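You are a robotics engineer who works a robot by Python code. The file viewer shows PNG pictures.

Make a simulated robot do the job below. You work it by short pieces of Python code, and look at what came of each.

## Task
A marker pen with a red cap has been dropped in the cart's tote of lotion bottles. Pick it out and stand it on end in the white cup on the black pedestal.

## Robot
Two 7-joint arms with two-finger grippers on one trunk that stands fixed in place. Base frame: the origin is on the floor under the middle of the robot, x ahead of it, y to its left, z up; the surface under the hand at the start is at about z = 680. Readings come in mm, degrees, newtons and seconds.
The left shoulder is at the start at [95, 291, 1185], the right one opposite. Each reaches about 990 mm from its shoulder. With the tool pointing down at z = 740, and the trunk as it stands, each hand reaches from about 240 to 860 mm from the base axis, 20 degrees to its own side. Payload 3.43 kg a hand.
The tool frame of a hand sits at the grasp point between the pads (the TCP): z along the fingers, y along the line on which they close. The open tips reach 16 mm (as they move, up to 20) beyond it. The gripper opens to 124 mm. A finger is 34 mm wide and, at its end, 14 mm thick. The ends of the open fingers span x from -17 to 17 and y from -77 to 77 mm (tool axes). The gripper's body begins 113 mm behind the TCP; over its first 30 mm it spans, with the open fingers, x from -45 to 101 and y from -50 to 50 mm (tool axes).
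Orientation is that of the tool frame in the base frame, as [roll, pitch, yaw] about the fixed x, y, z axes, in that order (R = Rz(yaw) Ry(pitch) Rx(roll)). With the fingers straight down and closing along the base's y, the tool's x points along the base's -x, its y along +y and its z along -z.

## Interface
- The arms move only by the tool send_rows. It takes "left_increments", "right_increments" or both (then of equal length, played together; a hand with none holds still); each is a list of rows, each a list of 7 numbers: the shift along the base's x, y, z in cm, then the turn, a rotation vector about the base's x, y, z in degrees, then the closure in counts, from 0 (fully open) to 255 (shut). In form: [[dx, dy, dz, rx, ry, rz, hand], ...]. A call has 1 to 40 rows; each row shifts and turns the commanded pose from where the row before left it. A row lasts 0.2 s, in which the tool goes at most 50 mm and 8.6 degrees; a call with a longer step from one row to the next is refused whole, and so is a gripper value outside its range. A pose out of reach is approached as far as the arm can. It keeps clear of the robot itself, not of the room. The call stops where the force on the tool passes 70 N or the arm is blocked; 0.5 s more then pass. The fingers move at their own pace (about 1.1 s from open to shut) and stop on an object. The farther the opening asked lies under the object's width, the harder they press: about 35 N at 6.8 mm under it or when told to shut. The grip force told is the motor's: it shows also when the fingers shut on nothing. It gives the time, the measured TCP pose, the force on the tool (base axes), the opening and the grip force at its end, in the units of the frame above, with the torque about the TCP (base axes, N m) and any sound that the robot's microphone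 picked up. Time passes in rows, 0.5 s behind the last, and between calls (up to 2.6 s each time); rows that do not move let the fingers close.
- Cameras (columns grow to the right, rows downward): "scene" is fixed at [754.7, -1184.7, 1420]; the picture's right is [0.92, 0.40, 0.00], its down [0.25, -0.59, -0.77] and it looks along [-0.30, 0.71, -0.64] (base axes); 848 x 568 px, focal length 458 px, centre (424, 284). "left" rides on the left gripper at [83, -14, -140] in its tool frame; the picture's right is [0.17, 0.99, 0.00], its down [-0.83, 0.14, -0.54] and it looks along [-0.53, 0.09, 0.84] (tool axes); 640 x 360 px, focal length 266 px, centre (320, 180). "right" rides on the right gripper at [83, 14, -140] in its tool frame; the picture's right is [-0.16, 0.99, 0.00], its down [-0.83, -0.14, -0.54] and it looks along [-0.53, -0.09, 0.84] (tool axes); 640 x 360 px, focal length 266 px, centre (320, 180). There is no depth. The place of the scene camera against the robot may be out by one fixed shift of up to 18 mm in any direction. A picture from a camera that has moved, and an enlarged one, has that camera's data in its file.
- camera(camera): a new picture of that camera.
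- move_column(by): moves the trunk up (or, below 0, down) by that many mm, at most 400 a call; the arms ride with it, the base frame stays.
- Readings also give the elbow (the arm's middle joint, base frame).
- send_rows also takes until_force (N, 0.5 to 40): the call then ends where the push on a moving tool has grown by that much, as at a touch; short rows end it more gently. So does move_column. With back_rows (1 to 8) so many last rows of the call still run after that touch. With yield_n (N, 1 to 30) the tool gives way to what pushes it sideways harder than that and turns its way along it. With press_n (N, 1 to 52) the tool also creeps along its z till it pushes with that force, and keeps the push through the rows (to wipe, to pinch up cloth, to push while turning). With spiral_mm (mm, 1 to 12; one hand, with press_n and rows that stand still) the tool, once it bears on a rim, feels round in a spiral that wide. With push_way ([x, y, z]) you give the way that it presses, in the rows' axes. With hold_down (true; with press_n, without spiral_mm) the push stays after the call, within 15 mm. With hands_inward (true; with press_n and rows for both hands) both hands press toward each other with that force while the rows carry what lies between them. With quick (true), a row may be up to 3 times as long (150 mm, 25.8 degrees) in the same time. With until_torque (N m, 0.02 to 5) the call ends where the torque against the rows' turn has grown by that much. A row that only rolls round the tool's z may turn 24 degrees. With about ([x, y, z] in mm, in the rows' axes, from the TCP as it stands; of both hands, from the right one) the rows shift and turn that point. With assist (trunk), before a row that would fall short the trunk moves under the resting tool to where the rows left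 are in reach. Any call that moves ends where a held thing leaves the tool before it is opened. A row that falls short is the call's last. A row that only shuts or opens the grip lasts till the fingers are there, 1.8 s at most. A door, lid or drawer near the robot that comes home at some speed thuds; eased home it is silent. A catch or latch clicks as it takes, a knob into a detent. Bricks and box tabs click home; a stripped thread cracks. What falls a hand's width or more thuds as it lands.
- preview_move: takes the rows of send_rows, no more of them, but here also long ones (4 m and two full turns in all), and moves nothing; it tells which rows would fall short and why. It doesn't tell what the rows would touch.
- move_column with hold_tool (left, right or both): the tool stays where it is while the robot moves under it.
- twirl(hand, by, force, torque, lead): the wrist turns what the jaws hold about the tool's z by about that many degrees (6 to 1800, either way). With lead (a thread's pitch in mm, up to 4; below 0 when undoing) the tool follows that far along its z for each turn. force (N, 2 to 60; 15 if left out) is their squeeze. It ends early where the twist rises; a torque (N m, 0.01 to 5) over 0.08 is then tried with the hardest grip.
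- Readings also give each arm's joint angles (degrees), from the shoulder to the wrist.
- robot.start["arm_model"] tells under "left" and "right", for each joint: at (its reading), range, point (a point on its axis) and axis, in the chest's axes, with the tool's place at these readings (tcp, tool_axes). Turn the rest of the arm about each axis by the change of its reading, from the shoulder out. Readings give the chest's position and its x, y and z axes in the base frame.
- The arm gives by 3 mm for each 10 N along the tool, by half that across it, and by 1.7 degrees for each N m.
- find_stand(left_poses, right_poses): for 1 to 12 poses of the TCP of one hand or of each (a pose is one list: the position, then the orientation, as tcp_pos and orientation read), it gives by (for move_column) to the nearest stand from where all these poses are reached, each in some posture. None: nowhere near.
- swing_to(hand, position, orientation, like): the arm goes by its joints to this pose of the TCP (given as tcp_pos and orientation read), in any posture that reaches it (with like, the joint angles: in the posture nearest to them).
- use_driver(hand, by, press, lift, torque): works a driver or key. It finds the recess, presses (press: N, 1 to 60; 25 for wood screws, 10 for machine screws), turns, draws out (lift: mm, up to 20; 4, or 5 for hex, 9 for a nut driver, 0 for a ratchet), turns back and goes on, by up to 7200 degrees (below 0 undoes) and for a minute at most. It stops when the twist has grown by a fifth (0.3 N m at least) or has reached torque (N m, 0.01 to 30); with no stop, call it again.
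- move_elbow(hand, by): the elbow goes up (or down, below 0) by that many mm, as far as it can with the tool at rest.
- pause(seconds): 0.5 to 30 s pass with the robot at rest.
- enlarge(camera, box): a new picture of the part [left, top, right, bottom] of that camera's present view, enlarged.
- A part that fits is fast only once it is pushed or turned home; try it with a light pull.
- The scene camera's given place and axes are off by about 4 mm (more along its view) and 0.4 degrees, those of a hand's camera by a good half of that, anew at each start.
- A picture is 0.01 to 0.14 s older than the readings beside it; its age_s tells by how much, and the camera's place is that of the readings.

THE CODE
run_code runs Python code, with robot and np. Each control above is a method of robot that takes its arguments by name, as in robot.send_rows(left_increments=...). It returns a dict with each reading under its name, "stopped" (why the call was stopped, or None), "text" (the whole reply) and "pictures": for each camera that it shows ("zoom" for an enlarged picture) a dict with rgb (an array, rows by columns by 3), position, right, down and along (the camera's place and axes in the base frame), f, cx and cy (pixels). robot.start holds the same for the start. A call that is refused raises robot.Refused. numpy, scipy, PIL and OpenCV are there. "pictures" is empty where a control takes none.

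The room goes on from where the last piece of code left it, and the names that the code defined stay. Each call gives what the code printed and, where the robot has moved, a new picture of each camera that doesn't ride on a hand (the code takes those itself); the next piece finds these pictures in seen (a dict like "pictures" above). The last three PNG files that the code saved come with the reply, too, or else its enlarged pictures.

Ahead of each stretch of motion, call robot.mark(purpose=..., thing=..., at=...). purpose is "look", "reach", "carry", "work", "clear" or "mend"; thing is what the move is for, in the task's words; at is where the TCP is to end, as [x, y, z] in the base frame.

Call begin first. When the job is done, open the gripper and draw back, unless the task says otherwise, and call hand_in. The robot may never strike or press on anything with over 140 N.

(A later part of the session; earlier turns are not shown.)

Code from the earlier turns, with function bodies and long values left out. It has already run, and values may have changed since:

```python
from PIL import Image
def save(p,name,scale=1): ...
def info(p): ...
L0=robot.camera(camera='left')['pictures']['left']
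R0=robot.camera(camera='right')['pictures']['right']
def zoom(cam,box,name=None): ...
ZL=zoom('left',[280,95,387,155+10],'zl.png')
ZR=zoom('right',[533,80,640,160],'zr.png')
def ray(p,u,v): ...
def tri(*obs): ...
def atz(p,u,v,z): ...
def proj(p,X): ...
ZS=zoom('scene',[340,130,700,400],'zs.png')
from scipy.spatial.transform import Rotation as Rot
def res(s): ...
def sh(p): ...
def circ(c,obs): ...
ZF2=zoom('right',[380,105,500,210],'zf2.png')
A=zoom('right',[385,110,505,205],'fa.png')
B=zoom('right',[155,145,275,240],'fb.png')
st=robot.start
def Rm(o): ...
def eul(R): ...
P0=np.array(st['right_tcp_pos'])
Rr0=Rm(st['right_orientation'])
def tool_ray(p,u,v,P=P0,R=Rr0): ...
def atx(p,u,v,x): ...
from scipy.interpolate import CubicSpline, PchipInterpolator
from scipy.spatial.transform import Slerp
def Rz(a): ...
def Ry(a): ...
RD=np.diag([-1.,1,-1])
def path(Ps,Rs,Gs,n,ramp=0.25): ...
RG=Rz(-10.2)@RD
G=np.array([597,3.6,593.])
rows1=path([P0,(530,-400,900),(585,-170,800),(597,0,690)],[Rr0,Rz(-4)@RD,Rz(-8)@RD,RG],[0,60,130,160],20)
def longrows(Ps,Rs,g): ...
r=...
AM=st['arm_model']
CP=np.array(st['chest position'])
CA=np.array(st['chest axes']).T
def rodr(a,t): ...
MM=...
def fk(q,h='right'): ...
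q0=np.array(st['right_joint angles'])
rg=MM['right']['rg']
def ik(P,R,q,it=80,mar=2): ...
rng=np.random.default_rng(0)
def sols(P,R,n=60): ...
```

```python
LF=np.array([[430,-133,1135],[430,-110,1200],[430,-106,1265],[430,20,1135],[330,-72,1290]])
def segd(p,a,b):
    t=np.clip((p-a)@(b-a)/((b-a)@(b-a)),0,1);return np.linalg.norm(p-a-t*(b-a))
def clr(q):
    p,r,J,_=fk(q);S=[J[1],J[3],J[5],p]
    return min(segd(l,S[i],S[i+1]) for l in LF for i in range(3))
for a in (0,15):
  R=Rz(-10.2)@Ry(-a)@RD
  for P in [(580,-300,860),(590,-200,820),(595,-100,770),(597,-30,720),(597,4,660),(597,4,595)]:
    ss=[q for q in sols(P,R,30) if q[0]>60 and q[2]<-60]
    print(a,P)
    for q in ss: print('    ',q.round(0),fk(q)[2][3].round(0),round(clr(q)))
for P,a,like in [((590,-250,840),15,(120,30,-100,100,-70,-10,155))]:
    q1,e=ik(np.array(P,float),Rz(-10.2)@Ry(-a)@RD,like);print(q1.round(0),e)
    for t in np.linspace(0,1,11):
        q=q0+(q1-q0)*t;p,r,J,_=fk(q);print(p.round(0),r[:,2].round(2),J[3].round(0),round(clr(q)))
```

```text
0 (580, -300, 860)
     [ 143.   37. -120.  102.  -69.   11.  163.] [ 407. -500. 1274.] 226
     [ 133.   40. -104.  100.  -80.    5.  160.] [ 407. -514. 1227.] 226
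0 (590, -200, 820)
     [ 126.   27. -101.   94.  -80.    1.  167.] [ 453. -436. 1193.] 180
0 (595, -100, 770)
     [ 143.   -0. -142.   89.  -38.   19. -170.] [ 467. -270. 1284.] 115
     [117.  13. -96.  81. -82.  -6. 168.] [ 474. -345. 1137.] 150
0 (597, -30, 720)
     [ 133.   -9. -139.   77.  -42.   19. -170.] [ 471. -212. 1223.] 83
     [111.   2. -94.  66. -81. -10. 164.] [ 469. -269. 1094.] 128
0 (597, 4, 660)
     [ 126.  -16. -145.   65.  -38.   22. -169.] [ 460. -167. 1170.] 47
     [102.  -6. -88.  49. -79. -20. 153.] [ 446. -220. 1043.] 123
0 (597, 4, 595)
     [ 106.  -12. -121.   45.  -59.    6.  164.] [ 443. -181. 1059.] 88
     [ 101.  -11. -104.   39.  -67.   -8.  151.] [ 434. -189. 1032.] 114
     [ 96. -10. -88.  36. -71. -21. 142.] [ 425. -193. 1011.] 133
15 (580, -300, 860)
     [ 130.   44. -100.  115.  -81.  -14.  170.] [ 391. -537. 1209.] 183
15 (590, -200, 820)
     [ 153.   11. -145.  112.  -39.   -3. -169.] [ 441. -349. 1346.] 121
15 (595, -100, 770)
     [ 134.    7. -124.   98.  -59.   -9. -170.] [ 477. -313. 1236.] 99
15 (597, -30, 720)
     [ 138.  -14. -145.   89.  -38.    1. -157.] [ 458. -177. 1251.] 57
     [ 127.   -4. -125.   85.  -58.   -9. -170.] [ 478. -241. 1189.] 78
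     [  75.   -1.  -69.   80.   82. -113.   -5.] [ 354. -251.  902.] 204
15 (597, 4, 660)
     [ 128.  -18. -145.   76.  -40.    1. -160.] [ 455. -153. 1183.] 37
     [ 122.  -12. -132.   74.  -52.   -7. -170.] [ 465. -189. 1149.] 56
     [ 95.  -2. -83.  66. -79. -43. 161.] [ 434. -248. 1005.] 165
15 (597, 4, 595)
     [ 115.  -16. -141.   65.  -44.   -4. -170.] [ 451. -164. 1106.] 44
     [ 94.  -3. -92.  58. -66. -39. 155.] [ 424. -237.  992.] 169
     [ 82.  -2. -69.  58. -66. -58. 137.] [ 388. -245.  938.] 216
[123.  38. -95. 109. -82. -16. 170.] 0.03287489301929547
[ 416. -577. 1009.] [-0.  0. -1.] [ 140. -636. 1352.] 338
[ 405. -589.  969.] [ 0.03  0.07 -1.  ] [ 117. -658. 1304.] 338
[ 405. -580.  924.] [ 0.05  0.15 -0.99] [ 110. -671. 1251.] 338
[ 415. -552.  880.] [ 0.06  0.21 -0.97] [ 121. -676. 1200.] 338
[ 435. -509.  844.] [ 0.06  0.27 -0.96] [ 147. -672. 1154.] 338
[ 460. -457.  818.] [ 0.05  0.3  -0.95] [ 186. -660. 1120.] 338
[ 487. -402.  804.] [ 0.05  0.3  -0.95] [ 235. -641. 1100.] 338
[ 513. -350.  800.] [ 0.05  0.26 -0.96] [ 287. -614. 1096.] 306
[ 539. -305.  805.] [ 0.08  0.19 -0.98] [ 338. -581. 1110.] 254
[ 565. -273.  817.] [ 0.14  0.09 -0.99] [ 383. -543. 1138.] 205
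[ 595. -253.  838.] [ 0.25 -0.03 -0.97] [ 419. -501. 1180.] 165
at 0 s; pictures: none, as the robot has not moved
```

```python
def rows_from(Ps,Rs,Gs):
    return [[*map(float,(np.array(Ps[i+1])-np.array(Ps[i]))/10),*map(float,np.degrees(Rot.from_matrix(Rs[i+1]@Rs[i].T).as_rotvec())),int(Gs[i+1])] for i in range(len(Ps)-1)]
def Rx(a): return Rot.from_euler('x',a,degrees=True).as_matrix()
for P1 in [(580,-300,880),(570,-350,900),(590,-200,860)]:
    q1,e=ik(np.array(P1,float),RG,(138,38,-110,102,-75,8,160));print(q1.round(0),e)
    F=[fk(q0+(q1-q0)*t) for t in np.linspace(0,1,17)]
    Ps=[P0]+[f[0] for f in F[1:]];Rs=[Rr0]+[f[1] for f in F[1:]]
    print(np.array(Ps)[::2].round(0).tolist())
    for p in [(595,-100,770),(597,-20,710),(597,4,660),G]: Ps.append(np.array(p,float));Rs.append(RG)
    print(robot.preview_move(right_increments=rows_from(Ps,Rs,[160]*len(Ps)))['text'])
for lean in (15,25,35):
  for zz in (880,930):
    rows=path([P0,(440,-520,zz+20),(510,-400,zz-10),(585,-170,810),(597,0,690)],[Rr0,Rx(lean)@RD,Rx(lean)@Rz(-4)@RD,Rx(5)@Rz(-8)@RD,RG],[0,30,60,130,160],24)
    print(lean,zz,robot.preview_move(right_increments=rows+[[0,.36,-9.7,0,0,0,160]])['text'])
```

```text
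[ 139.   39. -110.  102.  -77.    9.  162.] 1.8998491530507834e-05
[[418.0, -578.0, 1009.0], [402.0, -583.0, 962.0], [408.0, -554.0, 910.0], [430.0, -499.0, 868.0], [460.0, -431.0, 842.0], [489.0, -365.0, 833.0], [516.0, -315.0, 837.0], [544.0, -291.0, 850.0], [580.0, -300.0, 880.0]]
right hand would fall short: row 17, 18, 19, 20 (row 17: joint 2, 5 at its end (1 is at the shoulder); short by 162.0 mm and 0.0 degrees; another posture of the arm reaches the last pose; with assist the robot looks for a place from which the rows are in reach)
[ 142.   46. -111.  103.  -80.   11.  157.] 0.0003479255859233632
[[418.0, -578.0, 1009.0], [400.0, -585.0, 967.0], [403.0, -562.0, 920.0], [423.0, -515.0, 880.0], [451.0, -455.0, 856.0], [480.0, -398.0, 847.0], [508.0, -355.0, 852.0], [537.0, -337.0, 868.0], [570.0, -350.0, 900.0]]
right hand would fall short: row 17, 18, 19, 20 (row 17: joint 2, 5 at its end (1 is at the shoulder); short by 160.0 mm and 0.0 degrees; another posture of the arm reaches the last pose; with assist the robot looks for a place from which the rows are in reach)
[ 134.   26. -107.   96.  -77.    8.  170.] 0.00016094877794004006
[[418.0, -578.0, 1009.0], [406.0, -578.0, 954.0], [417.0, -540.0, 895.0], [444.0, -472.0, 850.0], [476.0, -388.0, 825.0], [504.0, -305.0, 818.0], [527.0, -240.0, 822.0], [552.0, -203.0, 834.0], [590.0, -200.0, 860.0]]
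every row is in reach
max step 3.99 4.1
15 880 right hand would fall short: row 16, 17, 18, 19, 20, 21, 22, 23, 24, 25 (row 16: joint 2 at its end (1 is at the shoulder); short by 30.0 mm and 1.0 degrees; another posture of the arm reaches the last pose; with assist the robot looks for a place from which the rows are in reach)
max step 3.72 4.99
15 930 right hand would fall short: row 16, 17, 18, 19, 20, 21, 22, 23, 24, 25 (row 16: joint 2, 5 at its end (1 is at the shoulder); short by 37.0 mm and 2.0 degrees; another posture of the arm reaches the last pose; with assist the robot looks for a place from which the rows are in reach)
max step 3.99 6.82
25 880 right hand would fall short: row 16, 17, 18, 19, 20, 21, 22, 23, 24, 25 (row 16: joint 2, 5 at its end (1 is at the shoulder); short by 23.0 mm and 2.0 degrees; another posture of the arm reaches the last pose; with assist the robot looks for a place from which the rows are in reach)
max step 4.11 6.97
25 930 right hand would fall short: row 16, 17, 18, 19, 20, 21, 22, 23, 24, 25 (row 16: joint 2 at its end (1 is at the shoulder); short by 22.0 mm and 2.0 degrees; another posture of the arm reaches the last pose; with assist the robot looks for a place from which the rows are in reach)
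max step 4.39 7.82
35 880 right hand would fall short: row 16, 17, 18, 19, 20, 21, 22, 23, 24, 25 (row 16: joint 2 at its end (1 is at the shoulder); short by 6.0 mm and 1.0 degrees; another posture of the arm reaches the last pose; with assist the robot looks for a place from which the rows are in reach)
max step 4.55 7.99
35 930 right hand would fall short: row 17, 18, 19, 20, 21, 22, 23, 24, 25 (row 17: joint 2, 5 at its end (1 is at the shoulder); short by 41.0 mm and 4.0 degrees; another posture of the arm reaches the last pose; with assist the robot looks for a place from which the rows are in reach)
at 0 s; pictures: scene
```

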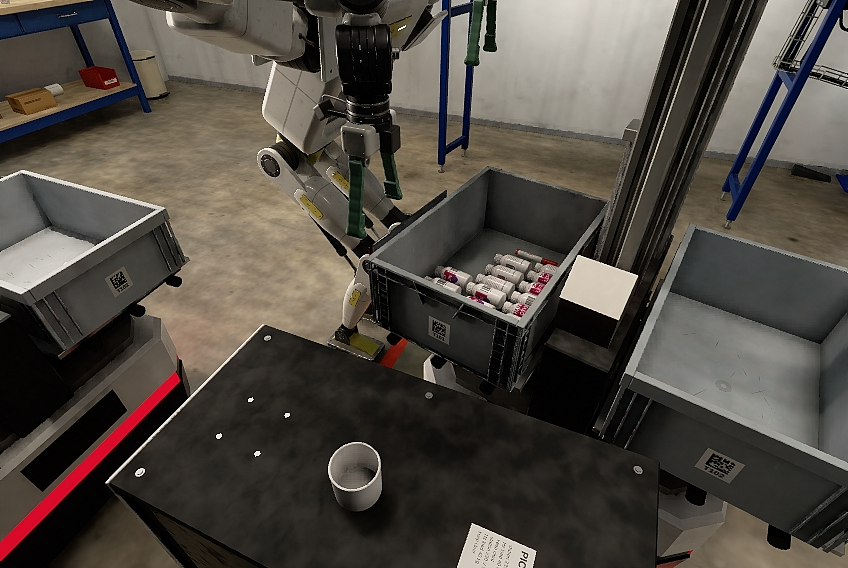

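```python
def jpath(P1,like,n=20,lift=0,R1=RG):
    q1,e=ik(np.array(P1,float),R1,like)
    T=np.linspace(0,1,n+1);F=[fk(q0+(q1-q0)*t) for t in T]
    Ps=[P0]+[f[0]+[0,0,lift*np.sin(np.pi*t)] for f,t in zip(F[1:],T[1:])];Rs=[Rr0]+[f[1] for f in F[1:]]
    return Ps,Rs,q1
for P1,like in [((590,-200,840),(130,27,-104,95,-78,4,167)),((595,-120,800),(121,16,-97,86,-81,-3,169)),((597,-30,730),(111,2,-94,66,-81,-10,164))]:
  for lift in (0,20,45):
    Ps,Rs,q1=jpath(P1,like,18,lift)
    print(P1,lift,np.array(Ps)[::3].round(0).astype(int).tolist(),np.round(Rs[9][:,2],2))
    for p in [(597,-10,710),(597,4,660),G]: Ps.append(np.array(p,float));Rs.append(RG)
    print('   ',robot.preview_move(right_increments=rows_from(Ps,Rs,[160]*len(Ps)))['text'][:120])
```

```text
(590, -200, 840) 0 [[418, -578, 1009], [407, -573, 932], [431, -505, 858], [472, -400, 814], [510, -293, 803], [543, -220, 811], [590, -200, 840]] [-0.03  0.5  -0.87]
    right hand would fall short: row 17, 18, 19, 20, 21 (row 17: joint 2 at its end (1 is at the shoulder); short by 6.0 mm 
(590, -200, 840) 20 [[418, -578, 1009], [407, -573, 942], [431, -505, 875], [472, -400, 834], [510, -293, 820], [543, -220, 821], [590, -200, 840]] [-0.03  0.5  -0.87]
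    right hand would fall short: row 17, 18, 19, 20, 21 (row 17: joint 2 at its end (1 is at the shoulder); short by 6.0 mm 
(590, -200, 840) 45 [[418, -578, 1009], [407, -573, 955], [431, -505, 897], [472, -400, 859], [510, -293, 842], [543, -220, 834], [590, -200, 840]] [-0.03  0.5  -0.87]
    right hand would fall short: row 17, 18, 19, 20, 21 (row 17: joint 2 at its end (1 is at the shoulder); short by 6.0 mm 
(595, -120, 800) 0 [[418, -578, 1009], [411, -576, 922], [437, -504, 835], [481, -386, 781], [518, -262, 765], [550, -167, 772], [595, -120, 800]] [-0.05  0.51 -0.86]
    right hand would fall short: row 16, 17, 18, 19, 20, 21 (row 16: joint 1, 2 at its end (1 is at the shoulder); short by 
(595, -120, 800) 20 [[418, -578, 1009], [411, -576, 932], [437, -504, 853], [481, -386, 801], [518, -262, 782], [550, -167, 782], [595, -120, 800]] [-0.05  0.51 -0.86]
    every row is in reach
(595, -120, 800) 45 [[418, -578, 1009], [411, -576, 945], [437, -504, 874], [481, -386, 826], [518, -262, 804], [550, -167, 795], [595, -120, 800]] [-0.05  0.51 -0.86]
    right hand would fall short: row 16, 17, 18, 19, 20, 21 (row 16: joint 2 at its end (1 is at the shoulder); short by 24.
(597, -30, 730) 0 [[418, -578, 1009], [418, -584, 906], [446, -508, 796], [489, -373, 722], [524, -224, 693], [552, -105, 697], [597, -30, 730]] [-0.07  0.53 -0.84]
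    every row is in reach
(597, -30, 730) 20 [[418, -578, 1009], [418, -584, 916], [446, -508, 813], [489, -373, 742], [524, -224, 710], [552, -105, 707], [597, -30, 730]] [-0.07  0.53 -0.84]
    right hand would fall short: row 14, 15, 16, 17, 18, 19, 20, 21 (row 14: joint 1, 2 at its end (1 is at the shoulder); s
(597, -30, 730) 45 [[418, -578, 1009], [418, -584, 928], [446, -508, 835], [489, -373, 767], [524, -224, 732], [552, -105, 720], [597, -30, 730]] [-0.07  0.53 -0.84]
    right hand would fall short: row 14, 15, 16, 17, 18, 19, 20, 21 (row 14: joint 1, 2 at its end (1 is at the shoulder); s
at 0 s; pictures: scene
```

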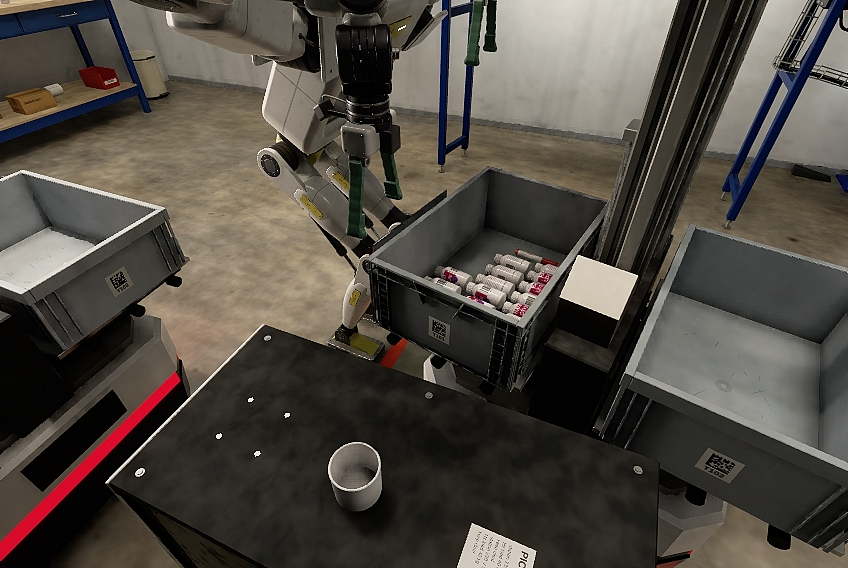

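```python
e1=np.array([np.cos(np.radians(-10.2)),np.sin(np.radians(-10.2)),0]);e2=np.array([-e1[1],e1[0],0])
HP=np.array([[x,y,16] for x in(-17,17) for y in (-77,-62,62,77)]+[[113,14,-148],[101,14,-125]])
def rimclr(p,r):
    W=p+HP@r.T;s=W@e1;t=W@e2
    d1=np.hypot(np.maximum(abs(t+381)-9,0),np.maximum(W[:,2]-783,0))
    d2=np.hypot(np.maximum(abs(s-365)-25,0),np.maximum(W[:,2]-830,0))
    return min(d1.min(),d2.min()),W[:,2].min()
for P1 in [(580,-300,880),(570,-330,910),(570,-300,920),(560,-380,930),(560,-350,940),(580,-250,920)]:
  for like in [(138,38,-110,102,-75,8,160),(150,35,-128,105,-60,12,165)]:
    q1,e=ik(np.array(P1,float),RG,like)
    Q=[q0+(q1-q0)*t for t in np.linspace(0,1,61)];c=np.array([rimclr(*fk(q)[:2]) for q in Q])
    print(P1,q1.round(0),round(e,4),'rim',c.min(0).round(0),'left',round(min(clr(q) for q in Q)))
print('plate',tri((L0,880/2,124/2),(sh(ZS),268,127)))
```

```text
(580, -300, 880) [ 139.   39. -110.  102.  -77.    9.  162.] 0.0 rim [  3. 784.] left 225
(580, -300, 880) [ 150.   34. -129.  104.  -63.   16.  166.] 0.0 rim [  3. 777.] left 225
(570, -330, 910) [ 143.   43. -110.  104.  -80.   12.  159.] 0.0002 rim [ 21. 804.] left 242
(570, -330, 910) [ 155.   39. -130.  106.  -65.   18.  163.] 0.0001 rim [ 16. 795.] left 240
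(570, -300, 920) [ 143.   40. -109.  104.  -81.   13.  163.] 0.0001 rim [ 25. 808.] left 218
(570, -300, 920) [ 155.   35. -127.  106.  -66.   19.  167.] 0.0001 rim [ 23. 801.] left 217
(560, -380, 930) [ 147.   49. -112.  105.  -82.   13.  154.] 0.0003 rim [ 35. 818.] left 279
(560, -380, 930) [ 160.   44. -132.  107.  -68.   19.  157.] 0.0 rim [ 23. 806.] left 275
(560, -350, 940) [ 148.   46. -111.  106.  -82.   15.  158.] 0.0 rim [ 39. 822.] left 253
(560, -350, 940) [ 159.   42. -130.  108.  -68.   20.  161.] 0.0007 rim [ 30. 812.] left 249
(580, -250, 920) [ 142.   33. -107.  102.  -80.   13.  167.] 0.0002 rim [ 22. 803.] left 190
(580, -250, 920) [ 150.   31. -119.  103.  -70.   18.  170.] 0.0008 rim [ 23. 801.] left 190
plate (array([341.6, 150.4, 694.7]), [64.8, 64.8])
at 0 s; pictures: none, as the robot has not moved
```

```python
P1=[570,-310,935]
q1,e=ik(np.array(P1,float),RG,(148,41,-113,105,-78,14,162));print(q1.round(0),e)
robot.mark(purpose='reach',thing='marker pen with the red cap',at=[597,4,593])
try:
    r=robot.swing_to(hand='right',position=P1,orientation=[float(x) for x in eul(RG)],like=[float(x) for x in q1]);print(r['text'])
    R1=robot.camera(camera='right')['pictures']['right'];save(R1,'r1.png',2)
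except robot.Refused as ex: print('refused',ex)
```

```text
[ 148.   40. -113.  105.  -79.   16.  163.] 0.0004389389508854521
t: 7.0
left_tcp_pos: [429.8, -56.3, 1151.6]
left_orientation: [180.0, 0.0, -179.9]
left_wrist_force: [0.6, -0.2, 0.8]
left_torque: [-0.01, 0.02, 0.01]
left_width: 124.0
left_gripper_force: 0.0
left_joint angles: [168.6, -4.7, -91.0, 90.7, -83.7, 44.4, -172.4]
left_elbow: [366.6, 227.0, 1454.6]
right_tcp_pos: [569.2, -310.9, 935.3]
right_orientation: [179.9, -0.1, 170.1]
right_wrist_force: [-0.2, -0.4, 0.2]
right_torque: [-0.02, 0.01, -0.01]
right_width: 123.9
right_gripper_force: 0.1
right_joint angles: [151.0, 39.4, -117.9, 105.4, -74.9, 17.4, 163.1]
right_elbow: [382.3, -515.4, 1316.1]
trunk travel left (down, up): [-338.0, 253.0]
chest position: [78.3, 0.1, 1196.7]
chest axes: [[0.8297, 0.0, -0.5583], [0.0, 1.0, -0.0001], [0.5583, 0.0001, 0.8297]]
at 7 s; pictures: scene, r1.png
```

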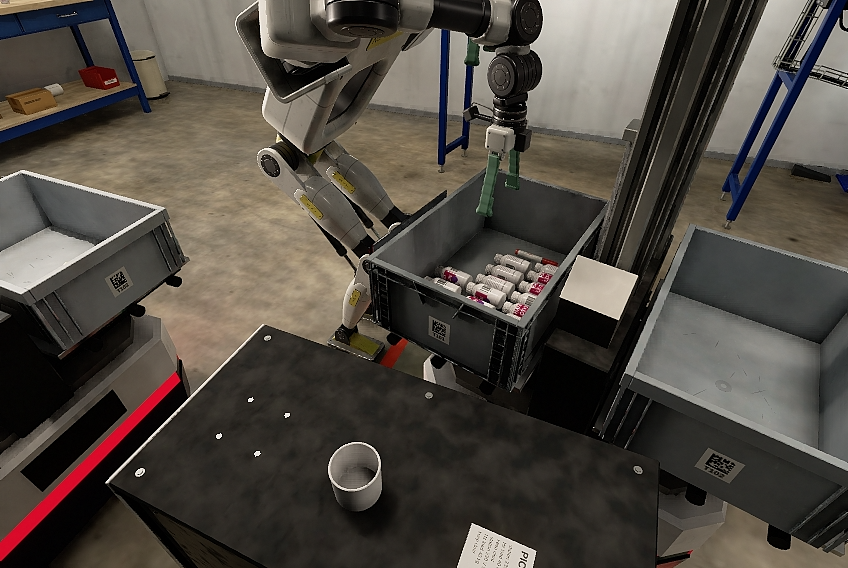

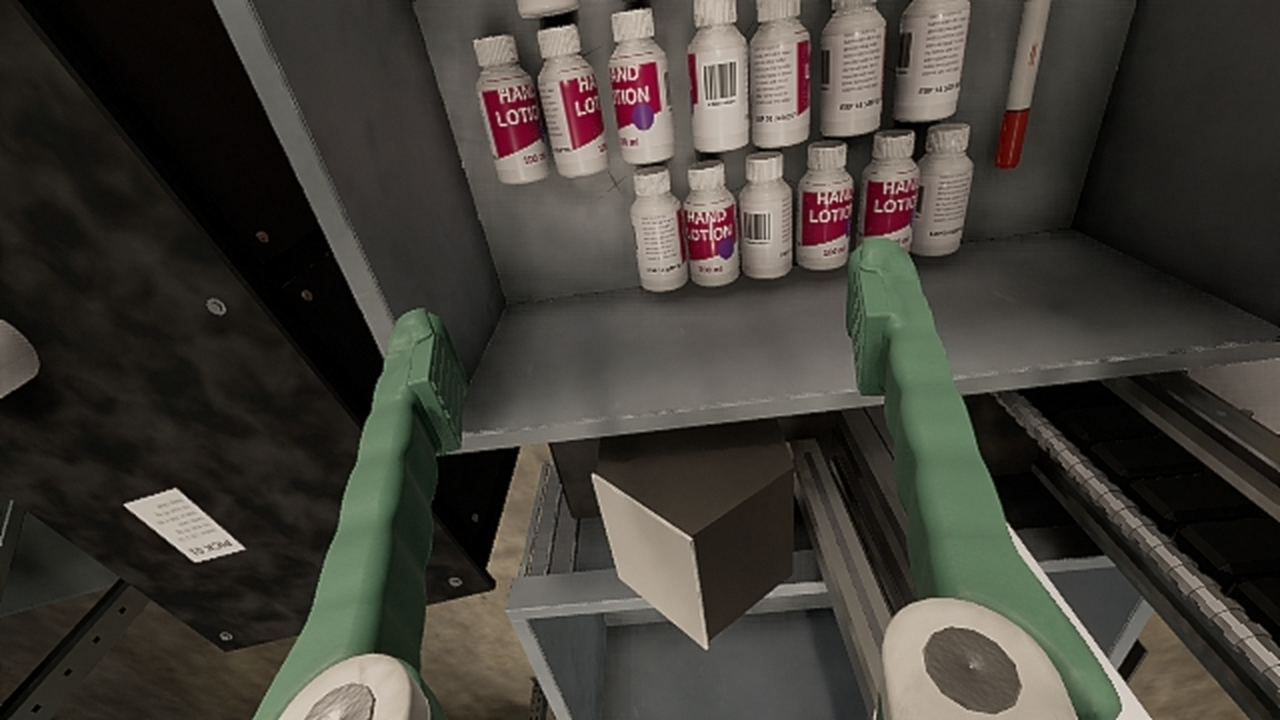

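```python
last=r
def cur(r): return np.array(r['right_tcp_pos']),Rm(r['right_orientation']),np.array(r['right_joint angles'])
Pc,Rc,qc=cur(r)
ZR1=zoom('right',[450,0,590,90],'zr1.png')
def sim(rows,P,R,q,every=2):
    P=np.array(P,float)
    for i,w in enumerate(rows):
        P=P+np.array(w[:3])*10;R=Rot.from_rotvec(np.radians(w[3:6])).as_matrix()@R;q,e=ik(P,R,q,mar=1)
        if i%every==0 or i==len(rows)-1: print(i+1,P.round(0),q.round(0),fk(q)[2][3].round(0),round(clr(q)),round(e,3))
    return P,R,q
rows=path([Pc,(590,-170,790),(597,-20,680),(597,3.6,640)],[Rc,RG,RG,RG],[0,100,160,160],16)
dn=[[0,0,-4.7,0,0,0,160]]
P_,R_,q_=sim(rows+dn,Pc,Rc,qc)
print(robot.preview_move(right_increments=rows+dn)['text'])
RP=Rz(-45)@Ry(-90)@RD
back=path([G,(597,0,690),(585,-200,850),(570,-550,920),(516,-876,900)],[RG,RG,Rz(-15)@Ry(-15)@RD,Rz(-30)@Ry(-52)@RD,RP],[255]*5,22)
sim(back,P_,R_,q_)
print(robot.preview_move(right_increments=rows+dn+back+[[0,0,-10,0,0,0,255]])['text'])
print(robot.preview_move(right_increments=rows+dn,left_increments=[[0,1,0,0,0,0,0]]*17)['text'])
L1=robot.camera(camera='left')['pictures']['left'];save(L1,'l1.png',2)
ZS3=zoom('scene',[290,0,590,200],'zs3.png')
```

```text
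(360, 640, 3)
{'position': [490.8, -283.3, 1073.8], 'right': [0.333, 0.9429, -0.0015], 'down': [0.7963, -0.2804, 0.536], 'along': [0.5051, -0.1796, -0.8442], 'f': 1065.8, 'cx': -480.0, 'cy': 720.0, 'age_s': 0.035}
max step 3.43 0.05
1 [ 570. -307.  930.] [ 150.   39. -118.  105.  -74.   17.  164.] [ 385. -511. 1313.] 224 0.0
3 [ 576. -277.  895.] [ 146.   35. -118.  104.  -71.   14.  167.] [ 408. -488. 1296.] 205 0.0
5 [ 583. -232.  847.] [ 140.   29. -118.  100.  -68.   10.  170.] [ 437. -450. 1268.] 186 0.0
7 [ 589. -184.  802.] [ 131.   23. -112.   94.  -70.    5.  171.] [ 460. -413. 1216.] 173 0.0
9 [ 593. -131.  762.] [ 124.   16. -108.   86.  -72.    1.  171.] [ 473. -366. 1173.] 159 0.0
11 [596. -73. 725.] [ 120.    7. -109.   76.  -70.    0.  171.] [ 478. -305. 1146.] 137 0.0
13 [597. -24. 684.] [ 115.   -2. -111.   65.  -67.    1.  169.] [ 472. -247. 1116.] 111 0.0
15 [597.   1. 646.] [ 111.   -8. -114.   55.  -64.    2.  166.] [ 459. -209. 1088.] 91 0.0
17 [597.   4. 593.] [ 105.  -12. -118.   43.  -60.    4.  161.] [ 441. -183. 1052.] 94 0.001
every row is in reach
max step 6.72 7.11
1 [597.   4. 602.] [ 106.  -11. -117.   45.  -61.    3.  162.] [ 444. -187. 1058.] 92 0.001
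3 [597.   2. 666.] [ 113.   -7. -113.   58.  -66.    2.  167.] [ 464. -215. 1101.] 92 0.0
5 [595. -32. 750.] [113.   3. -93.  73. -83. -14. 171.] [ 473. -281. 1108.] 120 0.01
7 [ 588. -139.  824.] [120.  22. -93.  94. -83. -12. 171.] [ 463. -404. 1159.] 149 0.127
9 [ 583. -246.  866.] [123.  40. -92. 110. -83. -18. 171.] [ 410. -514. 1181.] 169 0.164
11 [ 579. -358.  896.] [123.  57. -90. 123. -83. -31. 171.] [ 329. -598. 1182.] 225 0.148
13 [ 574. -476.  916.] [118.  71. -87. 130. -83. -46. 171.] [ 253. -643. 1172.] 285 0.054
15 [ 567. -591.  920.] [111.  87. -89. 128. -51. -61. 143.] [ 148. -673. 1173.] 338 0.001
17 [ 551. -704.  918.] [  97.   95. -102.  119.   23.  -58.   91.] [  88. -677. 1182.] 338 0.0
19 [ 531. -807.  910.] [  91.   92. -110.  103.   51.  -49.   84.] [ 105. -676. 1166.] 338 0.001
21 [ 518. -868.  901.] [  87.   87. -113.   89.   60.  -46.   90.] [ 127. -674. 1146.] 338 0.0
22 [ 516. -876.  900.] [  86.   86. -114.   87.   61.  -46.   91.] [ 130. -673. 1142.] 338 0.0
right hand would fall short: row 23, 24, 25, 26, 27, 28, 29, 30, 31, 32, 33, 34, 35, 36, 37, 38, 39, 40 (row 23: joint 5, 7 at its end (1 is at the shoulder); short by 54.0 mm and 4.0 degrees; another posture of the arm reaches the last pose; with assist the robot looks for a place from which the rows are in reach)
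left hand would fall short: row 16 (row 16: joint 1, 5, 7 at its end (1 is at the shoulder); short by 10.0 mm and 0.0 degrees; the last pose is in reach with the trunk moved by 50.0 mm; with assist the robot looks for a place from which the rows are in reach)
(568, 848, 3)
{'position': [754.7, -1184.7, 1420.0], 'right': [0.9182, 0.3961, 0.0], 'down': [0.2535, -0.5877, -0.7684], 'along': [-0.3044, 0.7055, -0.64], 'f': 1294.8, 'cx': 378.8, 'cy': 802.8, 'age_s': 0.069}
at 7 s; pictures: scene, zr1.png, l1.png, zs3.png
```

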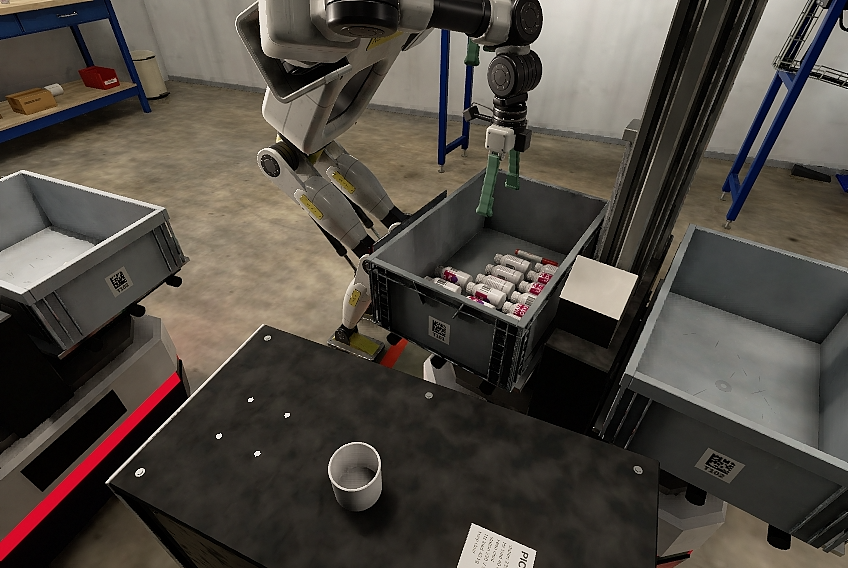

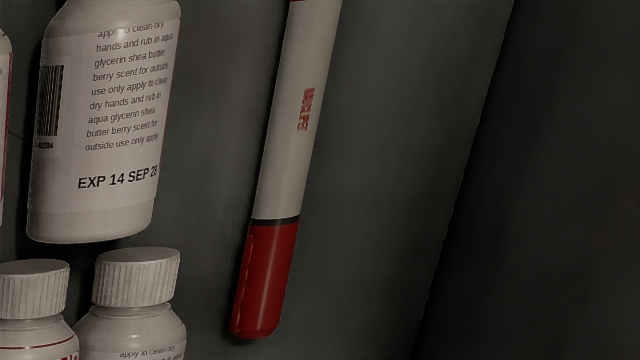

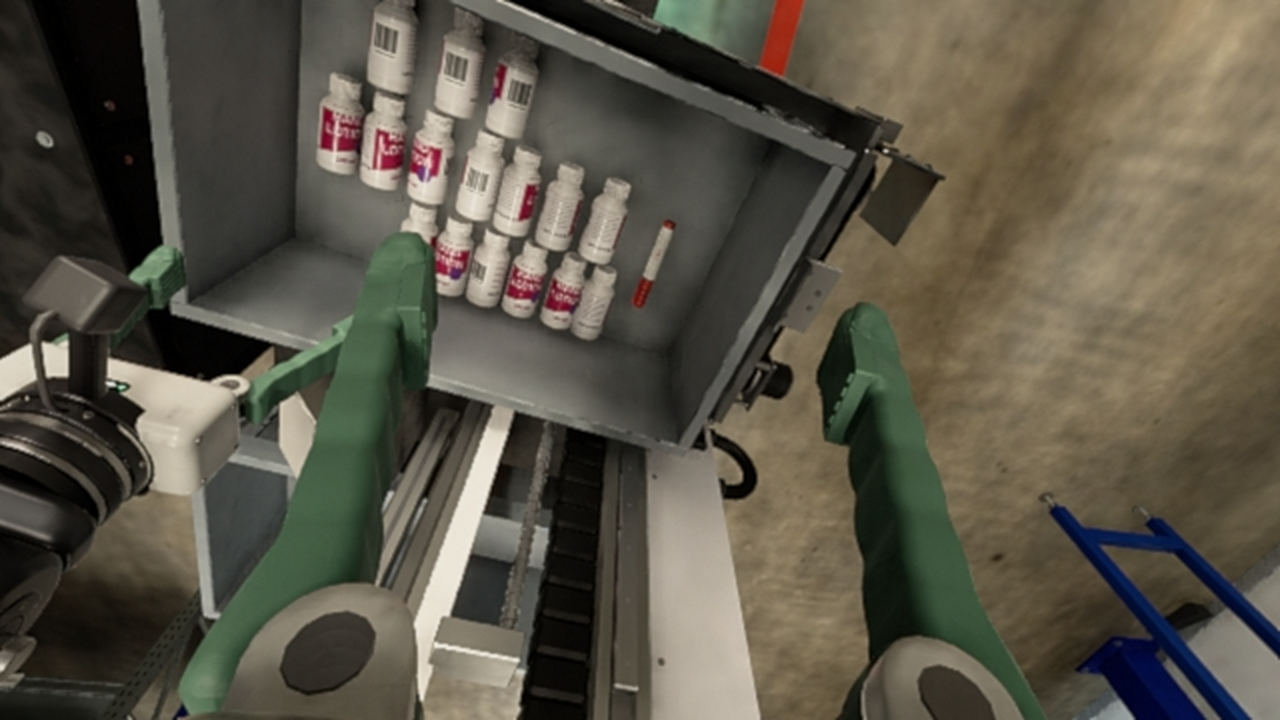

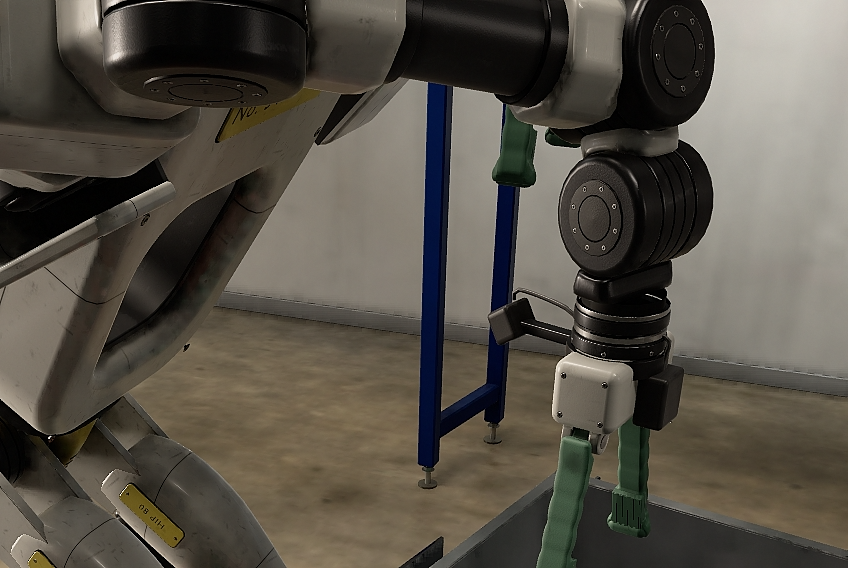

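```python
from PIL import ImageDraw
def drawbox(p,name,P,R,boxes,scale=1):
    im=Image.fromarray(np.array(p['rgb']).astype('uint8'));im=im.resize((im.width*scale,im.height*scale),Image.LANCZOS);d=ImageDraw.Draw(im)
    for (xs,ys,zs),col in boxes:
        V={(i,j,k):proj(p,P+R@np.array([xs[i],ys[j],zs[k]]))*scale for i in(0,1) for j in(0,1) for k in(0,1)}
        for a in V:
            for b in V:
                if a<b and sum(abs(x-y) for x,y in zip(a,b))==1: d.line([tuple(V[a]),tuple(V[b])],fill=col)
    im.save(name)
bx=[(((-22,22),(-50,50),(-160,-113)),'red'),(((-17,17),(-77,77),(15,16)),'yellow')]
drawbox(L1,'a.png',Pc,Rc,bx,2);drawbox(sh(ZS3),'b.png',Pc,Rc,bx)
print('ring',tri((ZL,272,230),(ZR,413,217),(ZR1,276,222)))
print('corner',tri((L0,668/2,353/2),(R0,1185/2,343/2),(R1,1073/2,228/2)))
for uv in [(525,10),(365,355)]:
    X=atz(ZL,*uv,572);print('wall foot',X,X@e2)
for uv in [(218,50),(172,185)]:
    X=atz(ZL,*uv,593);print('bottle edge',X,X@e1,X@e2)
print('G',G@e1,G@e2)
for name,Ps,Rs in [('A',[G,(595,-10,690),(585,-200,810),(565,-480,900),(540,-720,925),(516,-876,900)],[RG,RG,Rz(-25)@RD,Rz(-40)@Ry(-20)@RD,Rz(-45)@Ry(-60)@RD,RP])]:
    back=path(Ps,Rs,[255]*len(Ps),21)
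    sim(back,P_,R_,q_)
    print(robot.preview_move(right_increments=rows+dn+back+[[0,0,-10,0,0,0,255]])['text'])
```

```text
ring (array([656.6,  -6.5, 582. ]), [1.3, 1.4, 1.4])
corner (array([781. ,  46.4, 577.9]), [2.7, 1.1, 3.1])
wall foot [518.7 101.7 572. ] 191.94654813423975
wall foot [732.8  62.8 572. ] 191.575181886659
bottle edge [559.3 -52.7 593. ] 559.792969352039 47.17638672076388
bottle edge [635.9 -66.  593. ] 637.5375799687334 47.65127624325306
G 586.9272728924868 109.2626941594805
max step 6.67 10.31
1 [597.   3. 603.] [ 106.  -11. -117.   46.  -61.    3.  162.] [ 445. -188. 1059.] 92 0.001
3 [596.  -5. 671.] [ 113.   -5. -112.   60.  -67.    1.  168.] [ 466. -225. 1105.] 99 0.0
5 [592. -61. 745.] [112.   7. -92.  73. -83. -10. 171.] [ 472. -306. 1106.] 141 0.014
7 [ 586. -181.  802.] [119.  25. -94.  85. -83.  -1. 171.] [ 456. -423. 1152.] 198 0.099
9 [ 579. -290.  847.] [125.  41. -96.  97. -83.  -2. 171.] [ 406. -519. 1189.] 240 0.151
11 [ 571. -404.  884.] [132.  56. -99. 107. -83.  -8. 171.] [ 332. -594. 1214.] 294 0.14
13 [ 562. -520.  906.] [ 136.   70. -101.  114.  -83.  -21.  171.] [ 253. -642. 1212.] 338 0.085
15 [ 550. -637.  921.] [130.  82. -99. 120. -77. -47. 167.] [ 178. -668. 1188.] 338 0.0
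17 [ 536. -753.  924.] [ 117.   98. -110.  116.   -5.  -59.  110.] [  67. -676. 1178.] 338 0.0
19 [ 522. -842.  909.] [ 103.   91. -123.   98.   50.  -49.   88.] [ 105. -676. 1163.] 338 0.0
21 [ 516. -876.  900.] [  99.   86. -127.   87.   61.  -47.   92.] [ 135. -673. 1145.] 338 0.0
right hand would fall short: row 23, 24, 25, 26, 27, 28, 29, 30, 31, 32, 33, 34, 35, 36, 37, 38, 39 (row 23: joint 5, 7 at its end (1 is at the shoulder); short by 63.0 mm and 4.0 degrees; another posture of the arm reaches the last pose; with assist the robot looks for a place from which the rows are in reach)
at 7 s; pictures: scene, a.png, b.png
```

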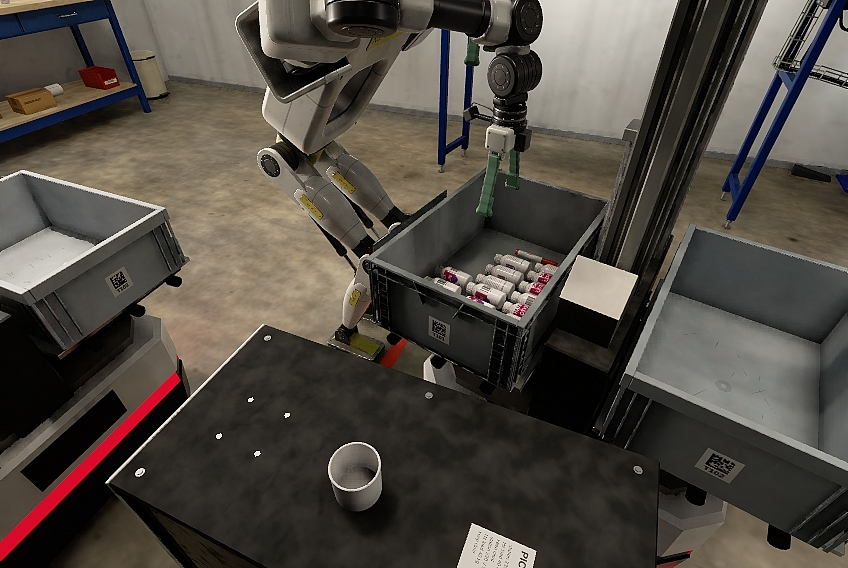

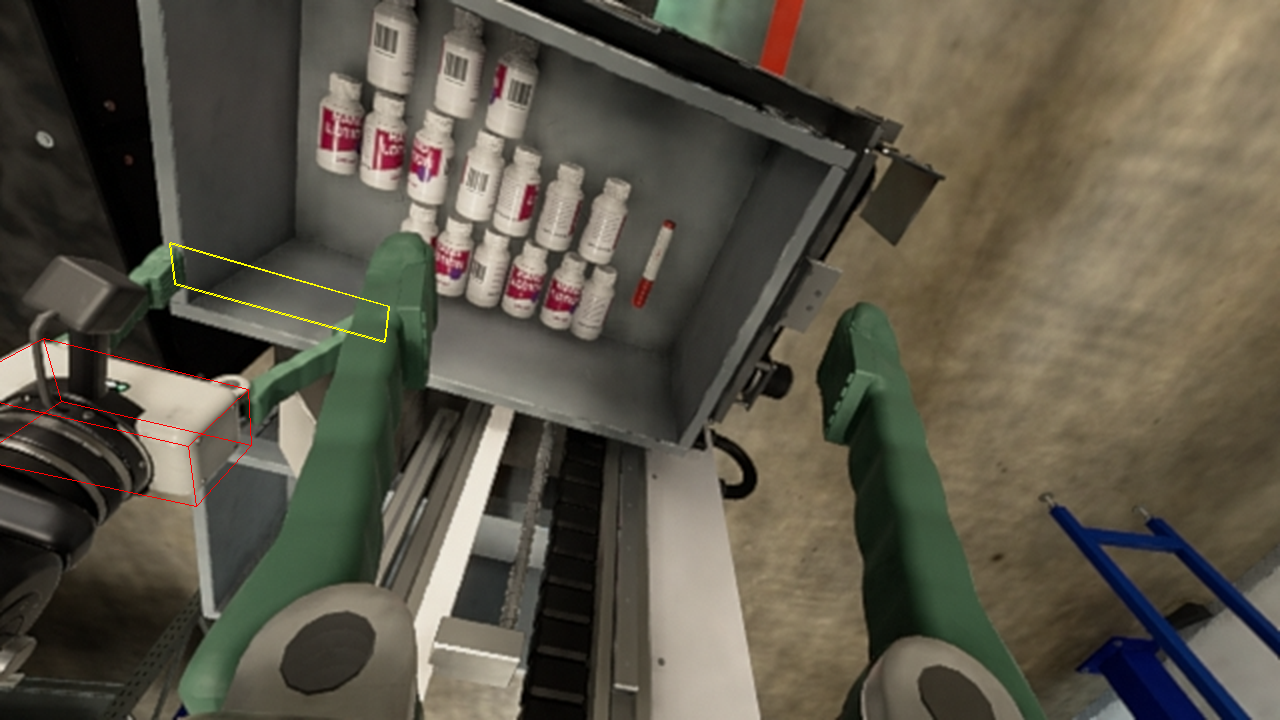

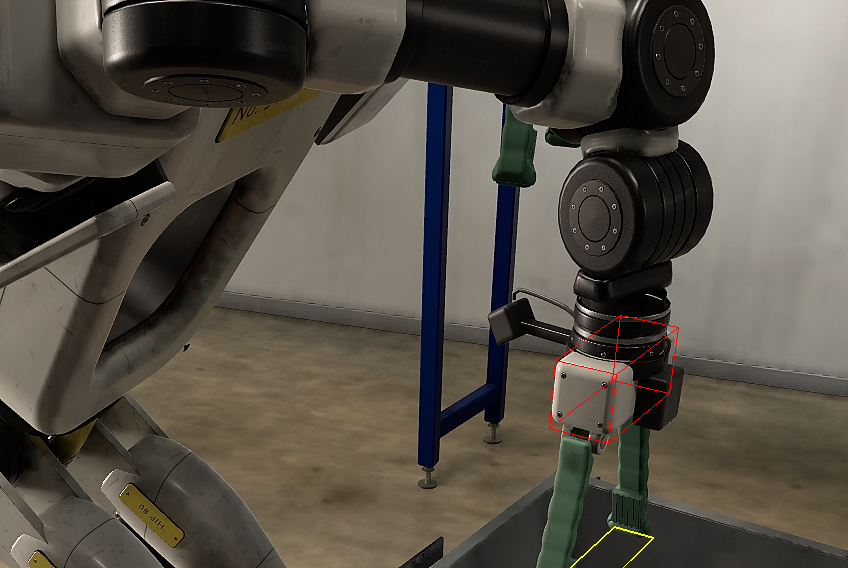

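```python
def ypr(R):
    return Rot.from_matrix(R@RD.T).as_euler('ZXY',degrees=True)
def RR(yaw,lean,pitch): return Rz(yaw)@Rx(lean)@Ry(-pitch)@RD
for yaw in (-20,-35):
    qp,e=ik(np.array([514,-878,900.]),RR(yaw,0,90),(85,85,-110,80,55,-48,92));print(qp.round(0),e)
    qa,e=ik(np.array([595,-20,700.]),RG,q_)
    for t in np.linspace(0,1,7):
        p,rr,J,_=fk(qa+(qp-qa)*t);print('  ',p.round(0),ypr(rr).round(0))
for name,Ps,Rs in [('B',[G,(595,-10,690),(600,-190,810),(590,-470,930),(550,-720,935),(514,-878,900)],[RG,RR(-8,3,0),RR(0,12,8),RR(-5,12,35),RR(-20,5,68),RR(-35,0,90)]),
                   ('C',[G,(595,-10,690),(595,-190,810),(585,-470,930),(550,-720,935),(514,-878,900)],[RG,RR(-6,0,0),RR(3,0,5),RR(0,0,35),RR(-15,0,68),RR(-30,0,90)])]:
    back=path(Ps,Rs,[255]*len(Ps),21)+[[0,0,-10,0,0,0,255]]
    sim(back,P_,R_,q_)
    print(name,robot.preview_move(right_increments=rows+dn+back)['text'])
```

```text
[  79.   88. -116.   71.   65.  -14.  107.] 3.621351695252839e-05
   [595. -20. 700.] [-10.   0.  -0.]
   [663. -80. 644.] [-14.  16.  -4.]
   [ 721. -195.  612.] [-16.  26. -16.]
   [ 745. -362.  611.] [-16.  30. -33.]
   [ 718. -556.  653.] [-14.  26. -53.]
   [ 636. -741.  749.] [-15.  15. -72.]
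   [ 514. -878.  900.] [-20.  -0. -90.]
[  82.   88. -113.   83.   61.  -33.   96.] 0.0007612117421145062
   [595. -20. 700.] [-10.   0.  -0.]
   [665. -78. 650.] [-11.  15.  -7.]
   [ 723. -187.  626.] [-11.  23. -20.]
   [ 749. -346.  632.] [-12.  25. -38.]
   [ 725. -536.  675.] [-16.  20. -56.]
   [ 644. -726.  764.] [-23.  11. -73.]
   [ 514. -878.  900.] [-35.   0. -90.]
max step 6.77 9.43
1 [597.   3. 603.] [ 106.  -11. -117.   46.  -61.    3.  162.] [ 445. -190. 1059.] 93 0.0
3 [595.  -5. 672.] [ 114.   -3. -111.   63.  -64.    0.  167.] [ 469. -241. 1106.] 110 0.0
5 [597. -65. 747.] [ 121.   13. -107.   85.  -65.   -3.  168.] [ 476. -345. 1155.] 145 0.0
7 [ 600. -184.  807.] [ 127.   35. -106.  102.  -62.   -4.  158.] [ 429. -485. 1193.] 191 0.0
9 [ 598. -292.  868.] [ 133.   53. -106.  115.  -62.  -10.  154.] [ 348. -580. 1218.] 226 0.0
11 [ 594. -404.  918.] [ 138.   72. -105.  121.  -60.  -13.  143.] [ 240. -648. 1214.] 309 0.0
13 [ 586. -519.  932.] [ 138.   90. -106.  122.  -49.  -20.  126.] [ 129. -676. 1185.] 338 0.001
15 [ 566. -639.  934.] [ 134.  104. -113.  120.  -22.  -26.  104.] [  31. -671. 1162.] 338 0.0
17 [ 543. -756.  932.] [ 133.  108. -128.  110.   13.  -24.   87.] [   2. -664. 1150.] 338 0.001
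19 [ 522. -845.  911.] [ 127.   96. -146.   93.   49.  -27.   90.] [  72. -675. 1158.] 338 0.0
21 [ 514. -878.  900.] [ 113.   88. -146.   82.   62.  -34.   98.] [ 124. -675. 1153.] 338 0.001
22 [ 514. -878.  800.] [  89.   70. -145.   62.   69.  -48.  115.] [ 201. -647. 1079.] 338 0.0
B every row is in reach
max step 6.76 8.97
1 [597.   3. 603.] [ 106.  -11. -117.   46.  -61.    3.  162.] [ 445. -188. 1059.] 92 0.001
3 [595.  -5. 672.] [ 114.   -5. -113.   61.  -66.    2.  165.] [ 467. -225. 1108.] 98 0.0
5 [595. -64. 747.] [ 122.    7. -109.   80.  -70.   -0.  166.] [ 480. -305. 1163.] 126 0.0
7 [ 595. -184.  807.] [ 130.   25. -109.   98.  -71.   -2.  160.] [ 456. -426. 1211.] 165 0.0
9 [ 593. -292.  868.] [ 137.   44. -109.  114.  -71.  -11.  157.] [ 387. -536. 1242.] 189 0.0
11 [ 589. -403.  918.] [ 143.   65. -109.  123.  -68.  -18.  144.] [ 276. -628. 1237.] 275 0.0
13 [ 581. -519.  932.] [ 142.   87. -110.  124.  -54.  -26.  121.] [ 144. -674. 1190.] 338 0.0
15 [ 564. -639.  934.] [ 139.  105. -116.  120.  -24.  -27.   95.] [  28. -670. 1152.] 338 0.0
17 [ 543. -756.  932.] [ 141.  111. -131.  108.    8.  -18.   81.] [ -10. -659. 1132.] 338 0.001
19 [ 523. -845.  911.] [ 127.   97. -146.   90.   48.  -20.   91.] [  65. -675. 1157.] 338 0.0
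21 [ 514. -878.  900.] [ 112.   88. -146.   79.   63.  -28.  101.] [ 120. -675. 1153.] 338 0.001
22 [ 514. -878.  800.] [  86.   70. -145.   57.   71.  -43.  118.] [ 197. -646. 1073.] 338 0.0
C every row is in reach
at 7 s; pictures: scene
```

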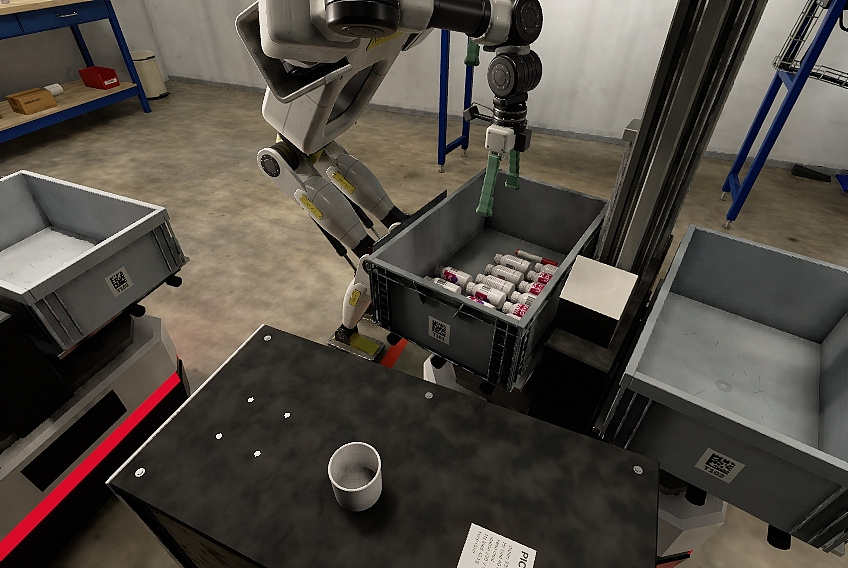

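```python
G=np.array([602,2.7,593.])
rows=path([Pc,(590,-170,795),(600,-25,685),(602,2.7,640)],[Rc,RG,RG,RG],[0,90,145,145],16)
PL=np.array(last['left_tcp_pos']);RL=Rm(last['left_orientation'])
lrows=path([PL,PL+[0,100,0]],[RL,RL],[0,0],10)+[[0,0,0,0,0,0,0]]*6
pv=robot.preview_move(right_increments=rows,left_increments=lrows)['text'];print(pv)
if 'every row' in pv:
    robot.mark(purpose='reach',thing='marker pen with the red cap',at=[602,3,593])
    r=robot.send_rows(right_increments=rows,left_increments=lrows);print(r['text']);last=r
    R2=robot.camera(camera='right')['pictures']['right'];save(R2,'r2.png',2);info(R2)
    ZS4=zoom('scene',[470,190,600,290],'zs4.png')
```

```text
max step 3.4 0.05
max step 1.21 0.0
every row is in reach
t: 10.6
left_tcp_pos: [429.8, 43.9, 1151.4]
left_orientation: [180.0, 0.0, -179.9]
left_wrist_force: [0.4, -0.1, -0.2]
left_torque: [-0.03, -0.02, 0.05]
left_width: 124.0
left_gripper_force: 0.0
left_joint angles: [169.3, 10.4, -91.9, 106.4, -82.1, 44.5, -171.5]
left_elbow: [366.2, 327.7, 1458.2]
right_tcp_pos: [605.0, 2.5, 639.9]
right_orientation: [-179.9, 0.1, 169.5]
right_wrist_force: [-0.1, -0.1, -0.3]
right_torque: [0.03, -0.01, 0.02]
right_width: 53.7
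right_gripper_force: 0.0
right_joint angles: [108.6, -8.7, -110.7, 49.9, -66.4, -0.4, 161.8]
right_elbow: [455.5, -201.3, 1075.5]
left joints allow a turn about the tool's z of: [0.0, -340.0]
right joints allow a turn about the tool's z of: [150.0, -80.0]
trunk travel left (down, up): [-338.0, 253.0]
chest position: [78.2, -0.2, 1196.9]
chest axes: [[0.8298, 0.0001, -0.5581], [-0.0001, 1.0, 0.0002], [0.5581, -0.0001, 0.8298]]
{'position': [523.9, 30.6, 777.7], 'right': [0.3425, 0.9395, -0.001], 'down': [0.7906, -0.2877, 0.5404], 'along': [0.5075, -0.186, -0.8413], 'f': 266.5, 'cx': 320.0, 'cy': 180.0, 'age_s': 0.023}
(568, 848, 3)
{'position': [754.7, -1184.7, 1420.0], 'right': [0.9182, 0.3961, 0.0], 'down': [0.2535, -0.5877, -0.7684], 'along': [-0.3044, 0.7055, -0.64], 'f': 2601.9, 'cx': -206.5, 'cy': 533.9, 'age_s': 0.09}
at 11 s; pictures: scene, r2.png, zs4.png
```

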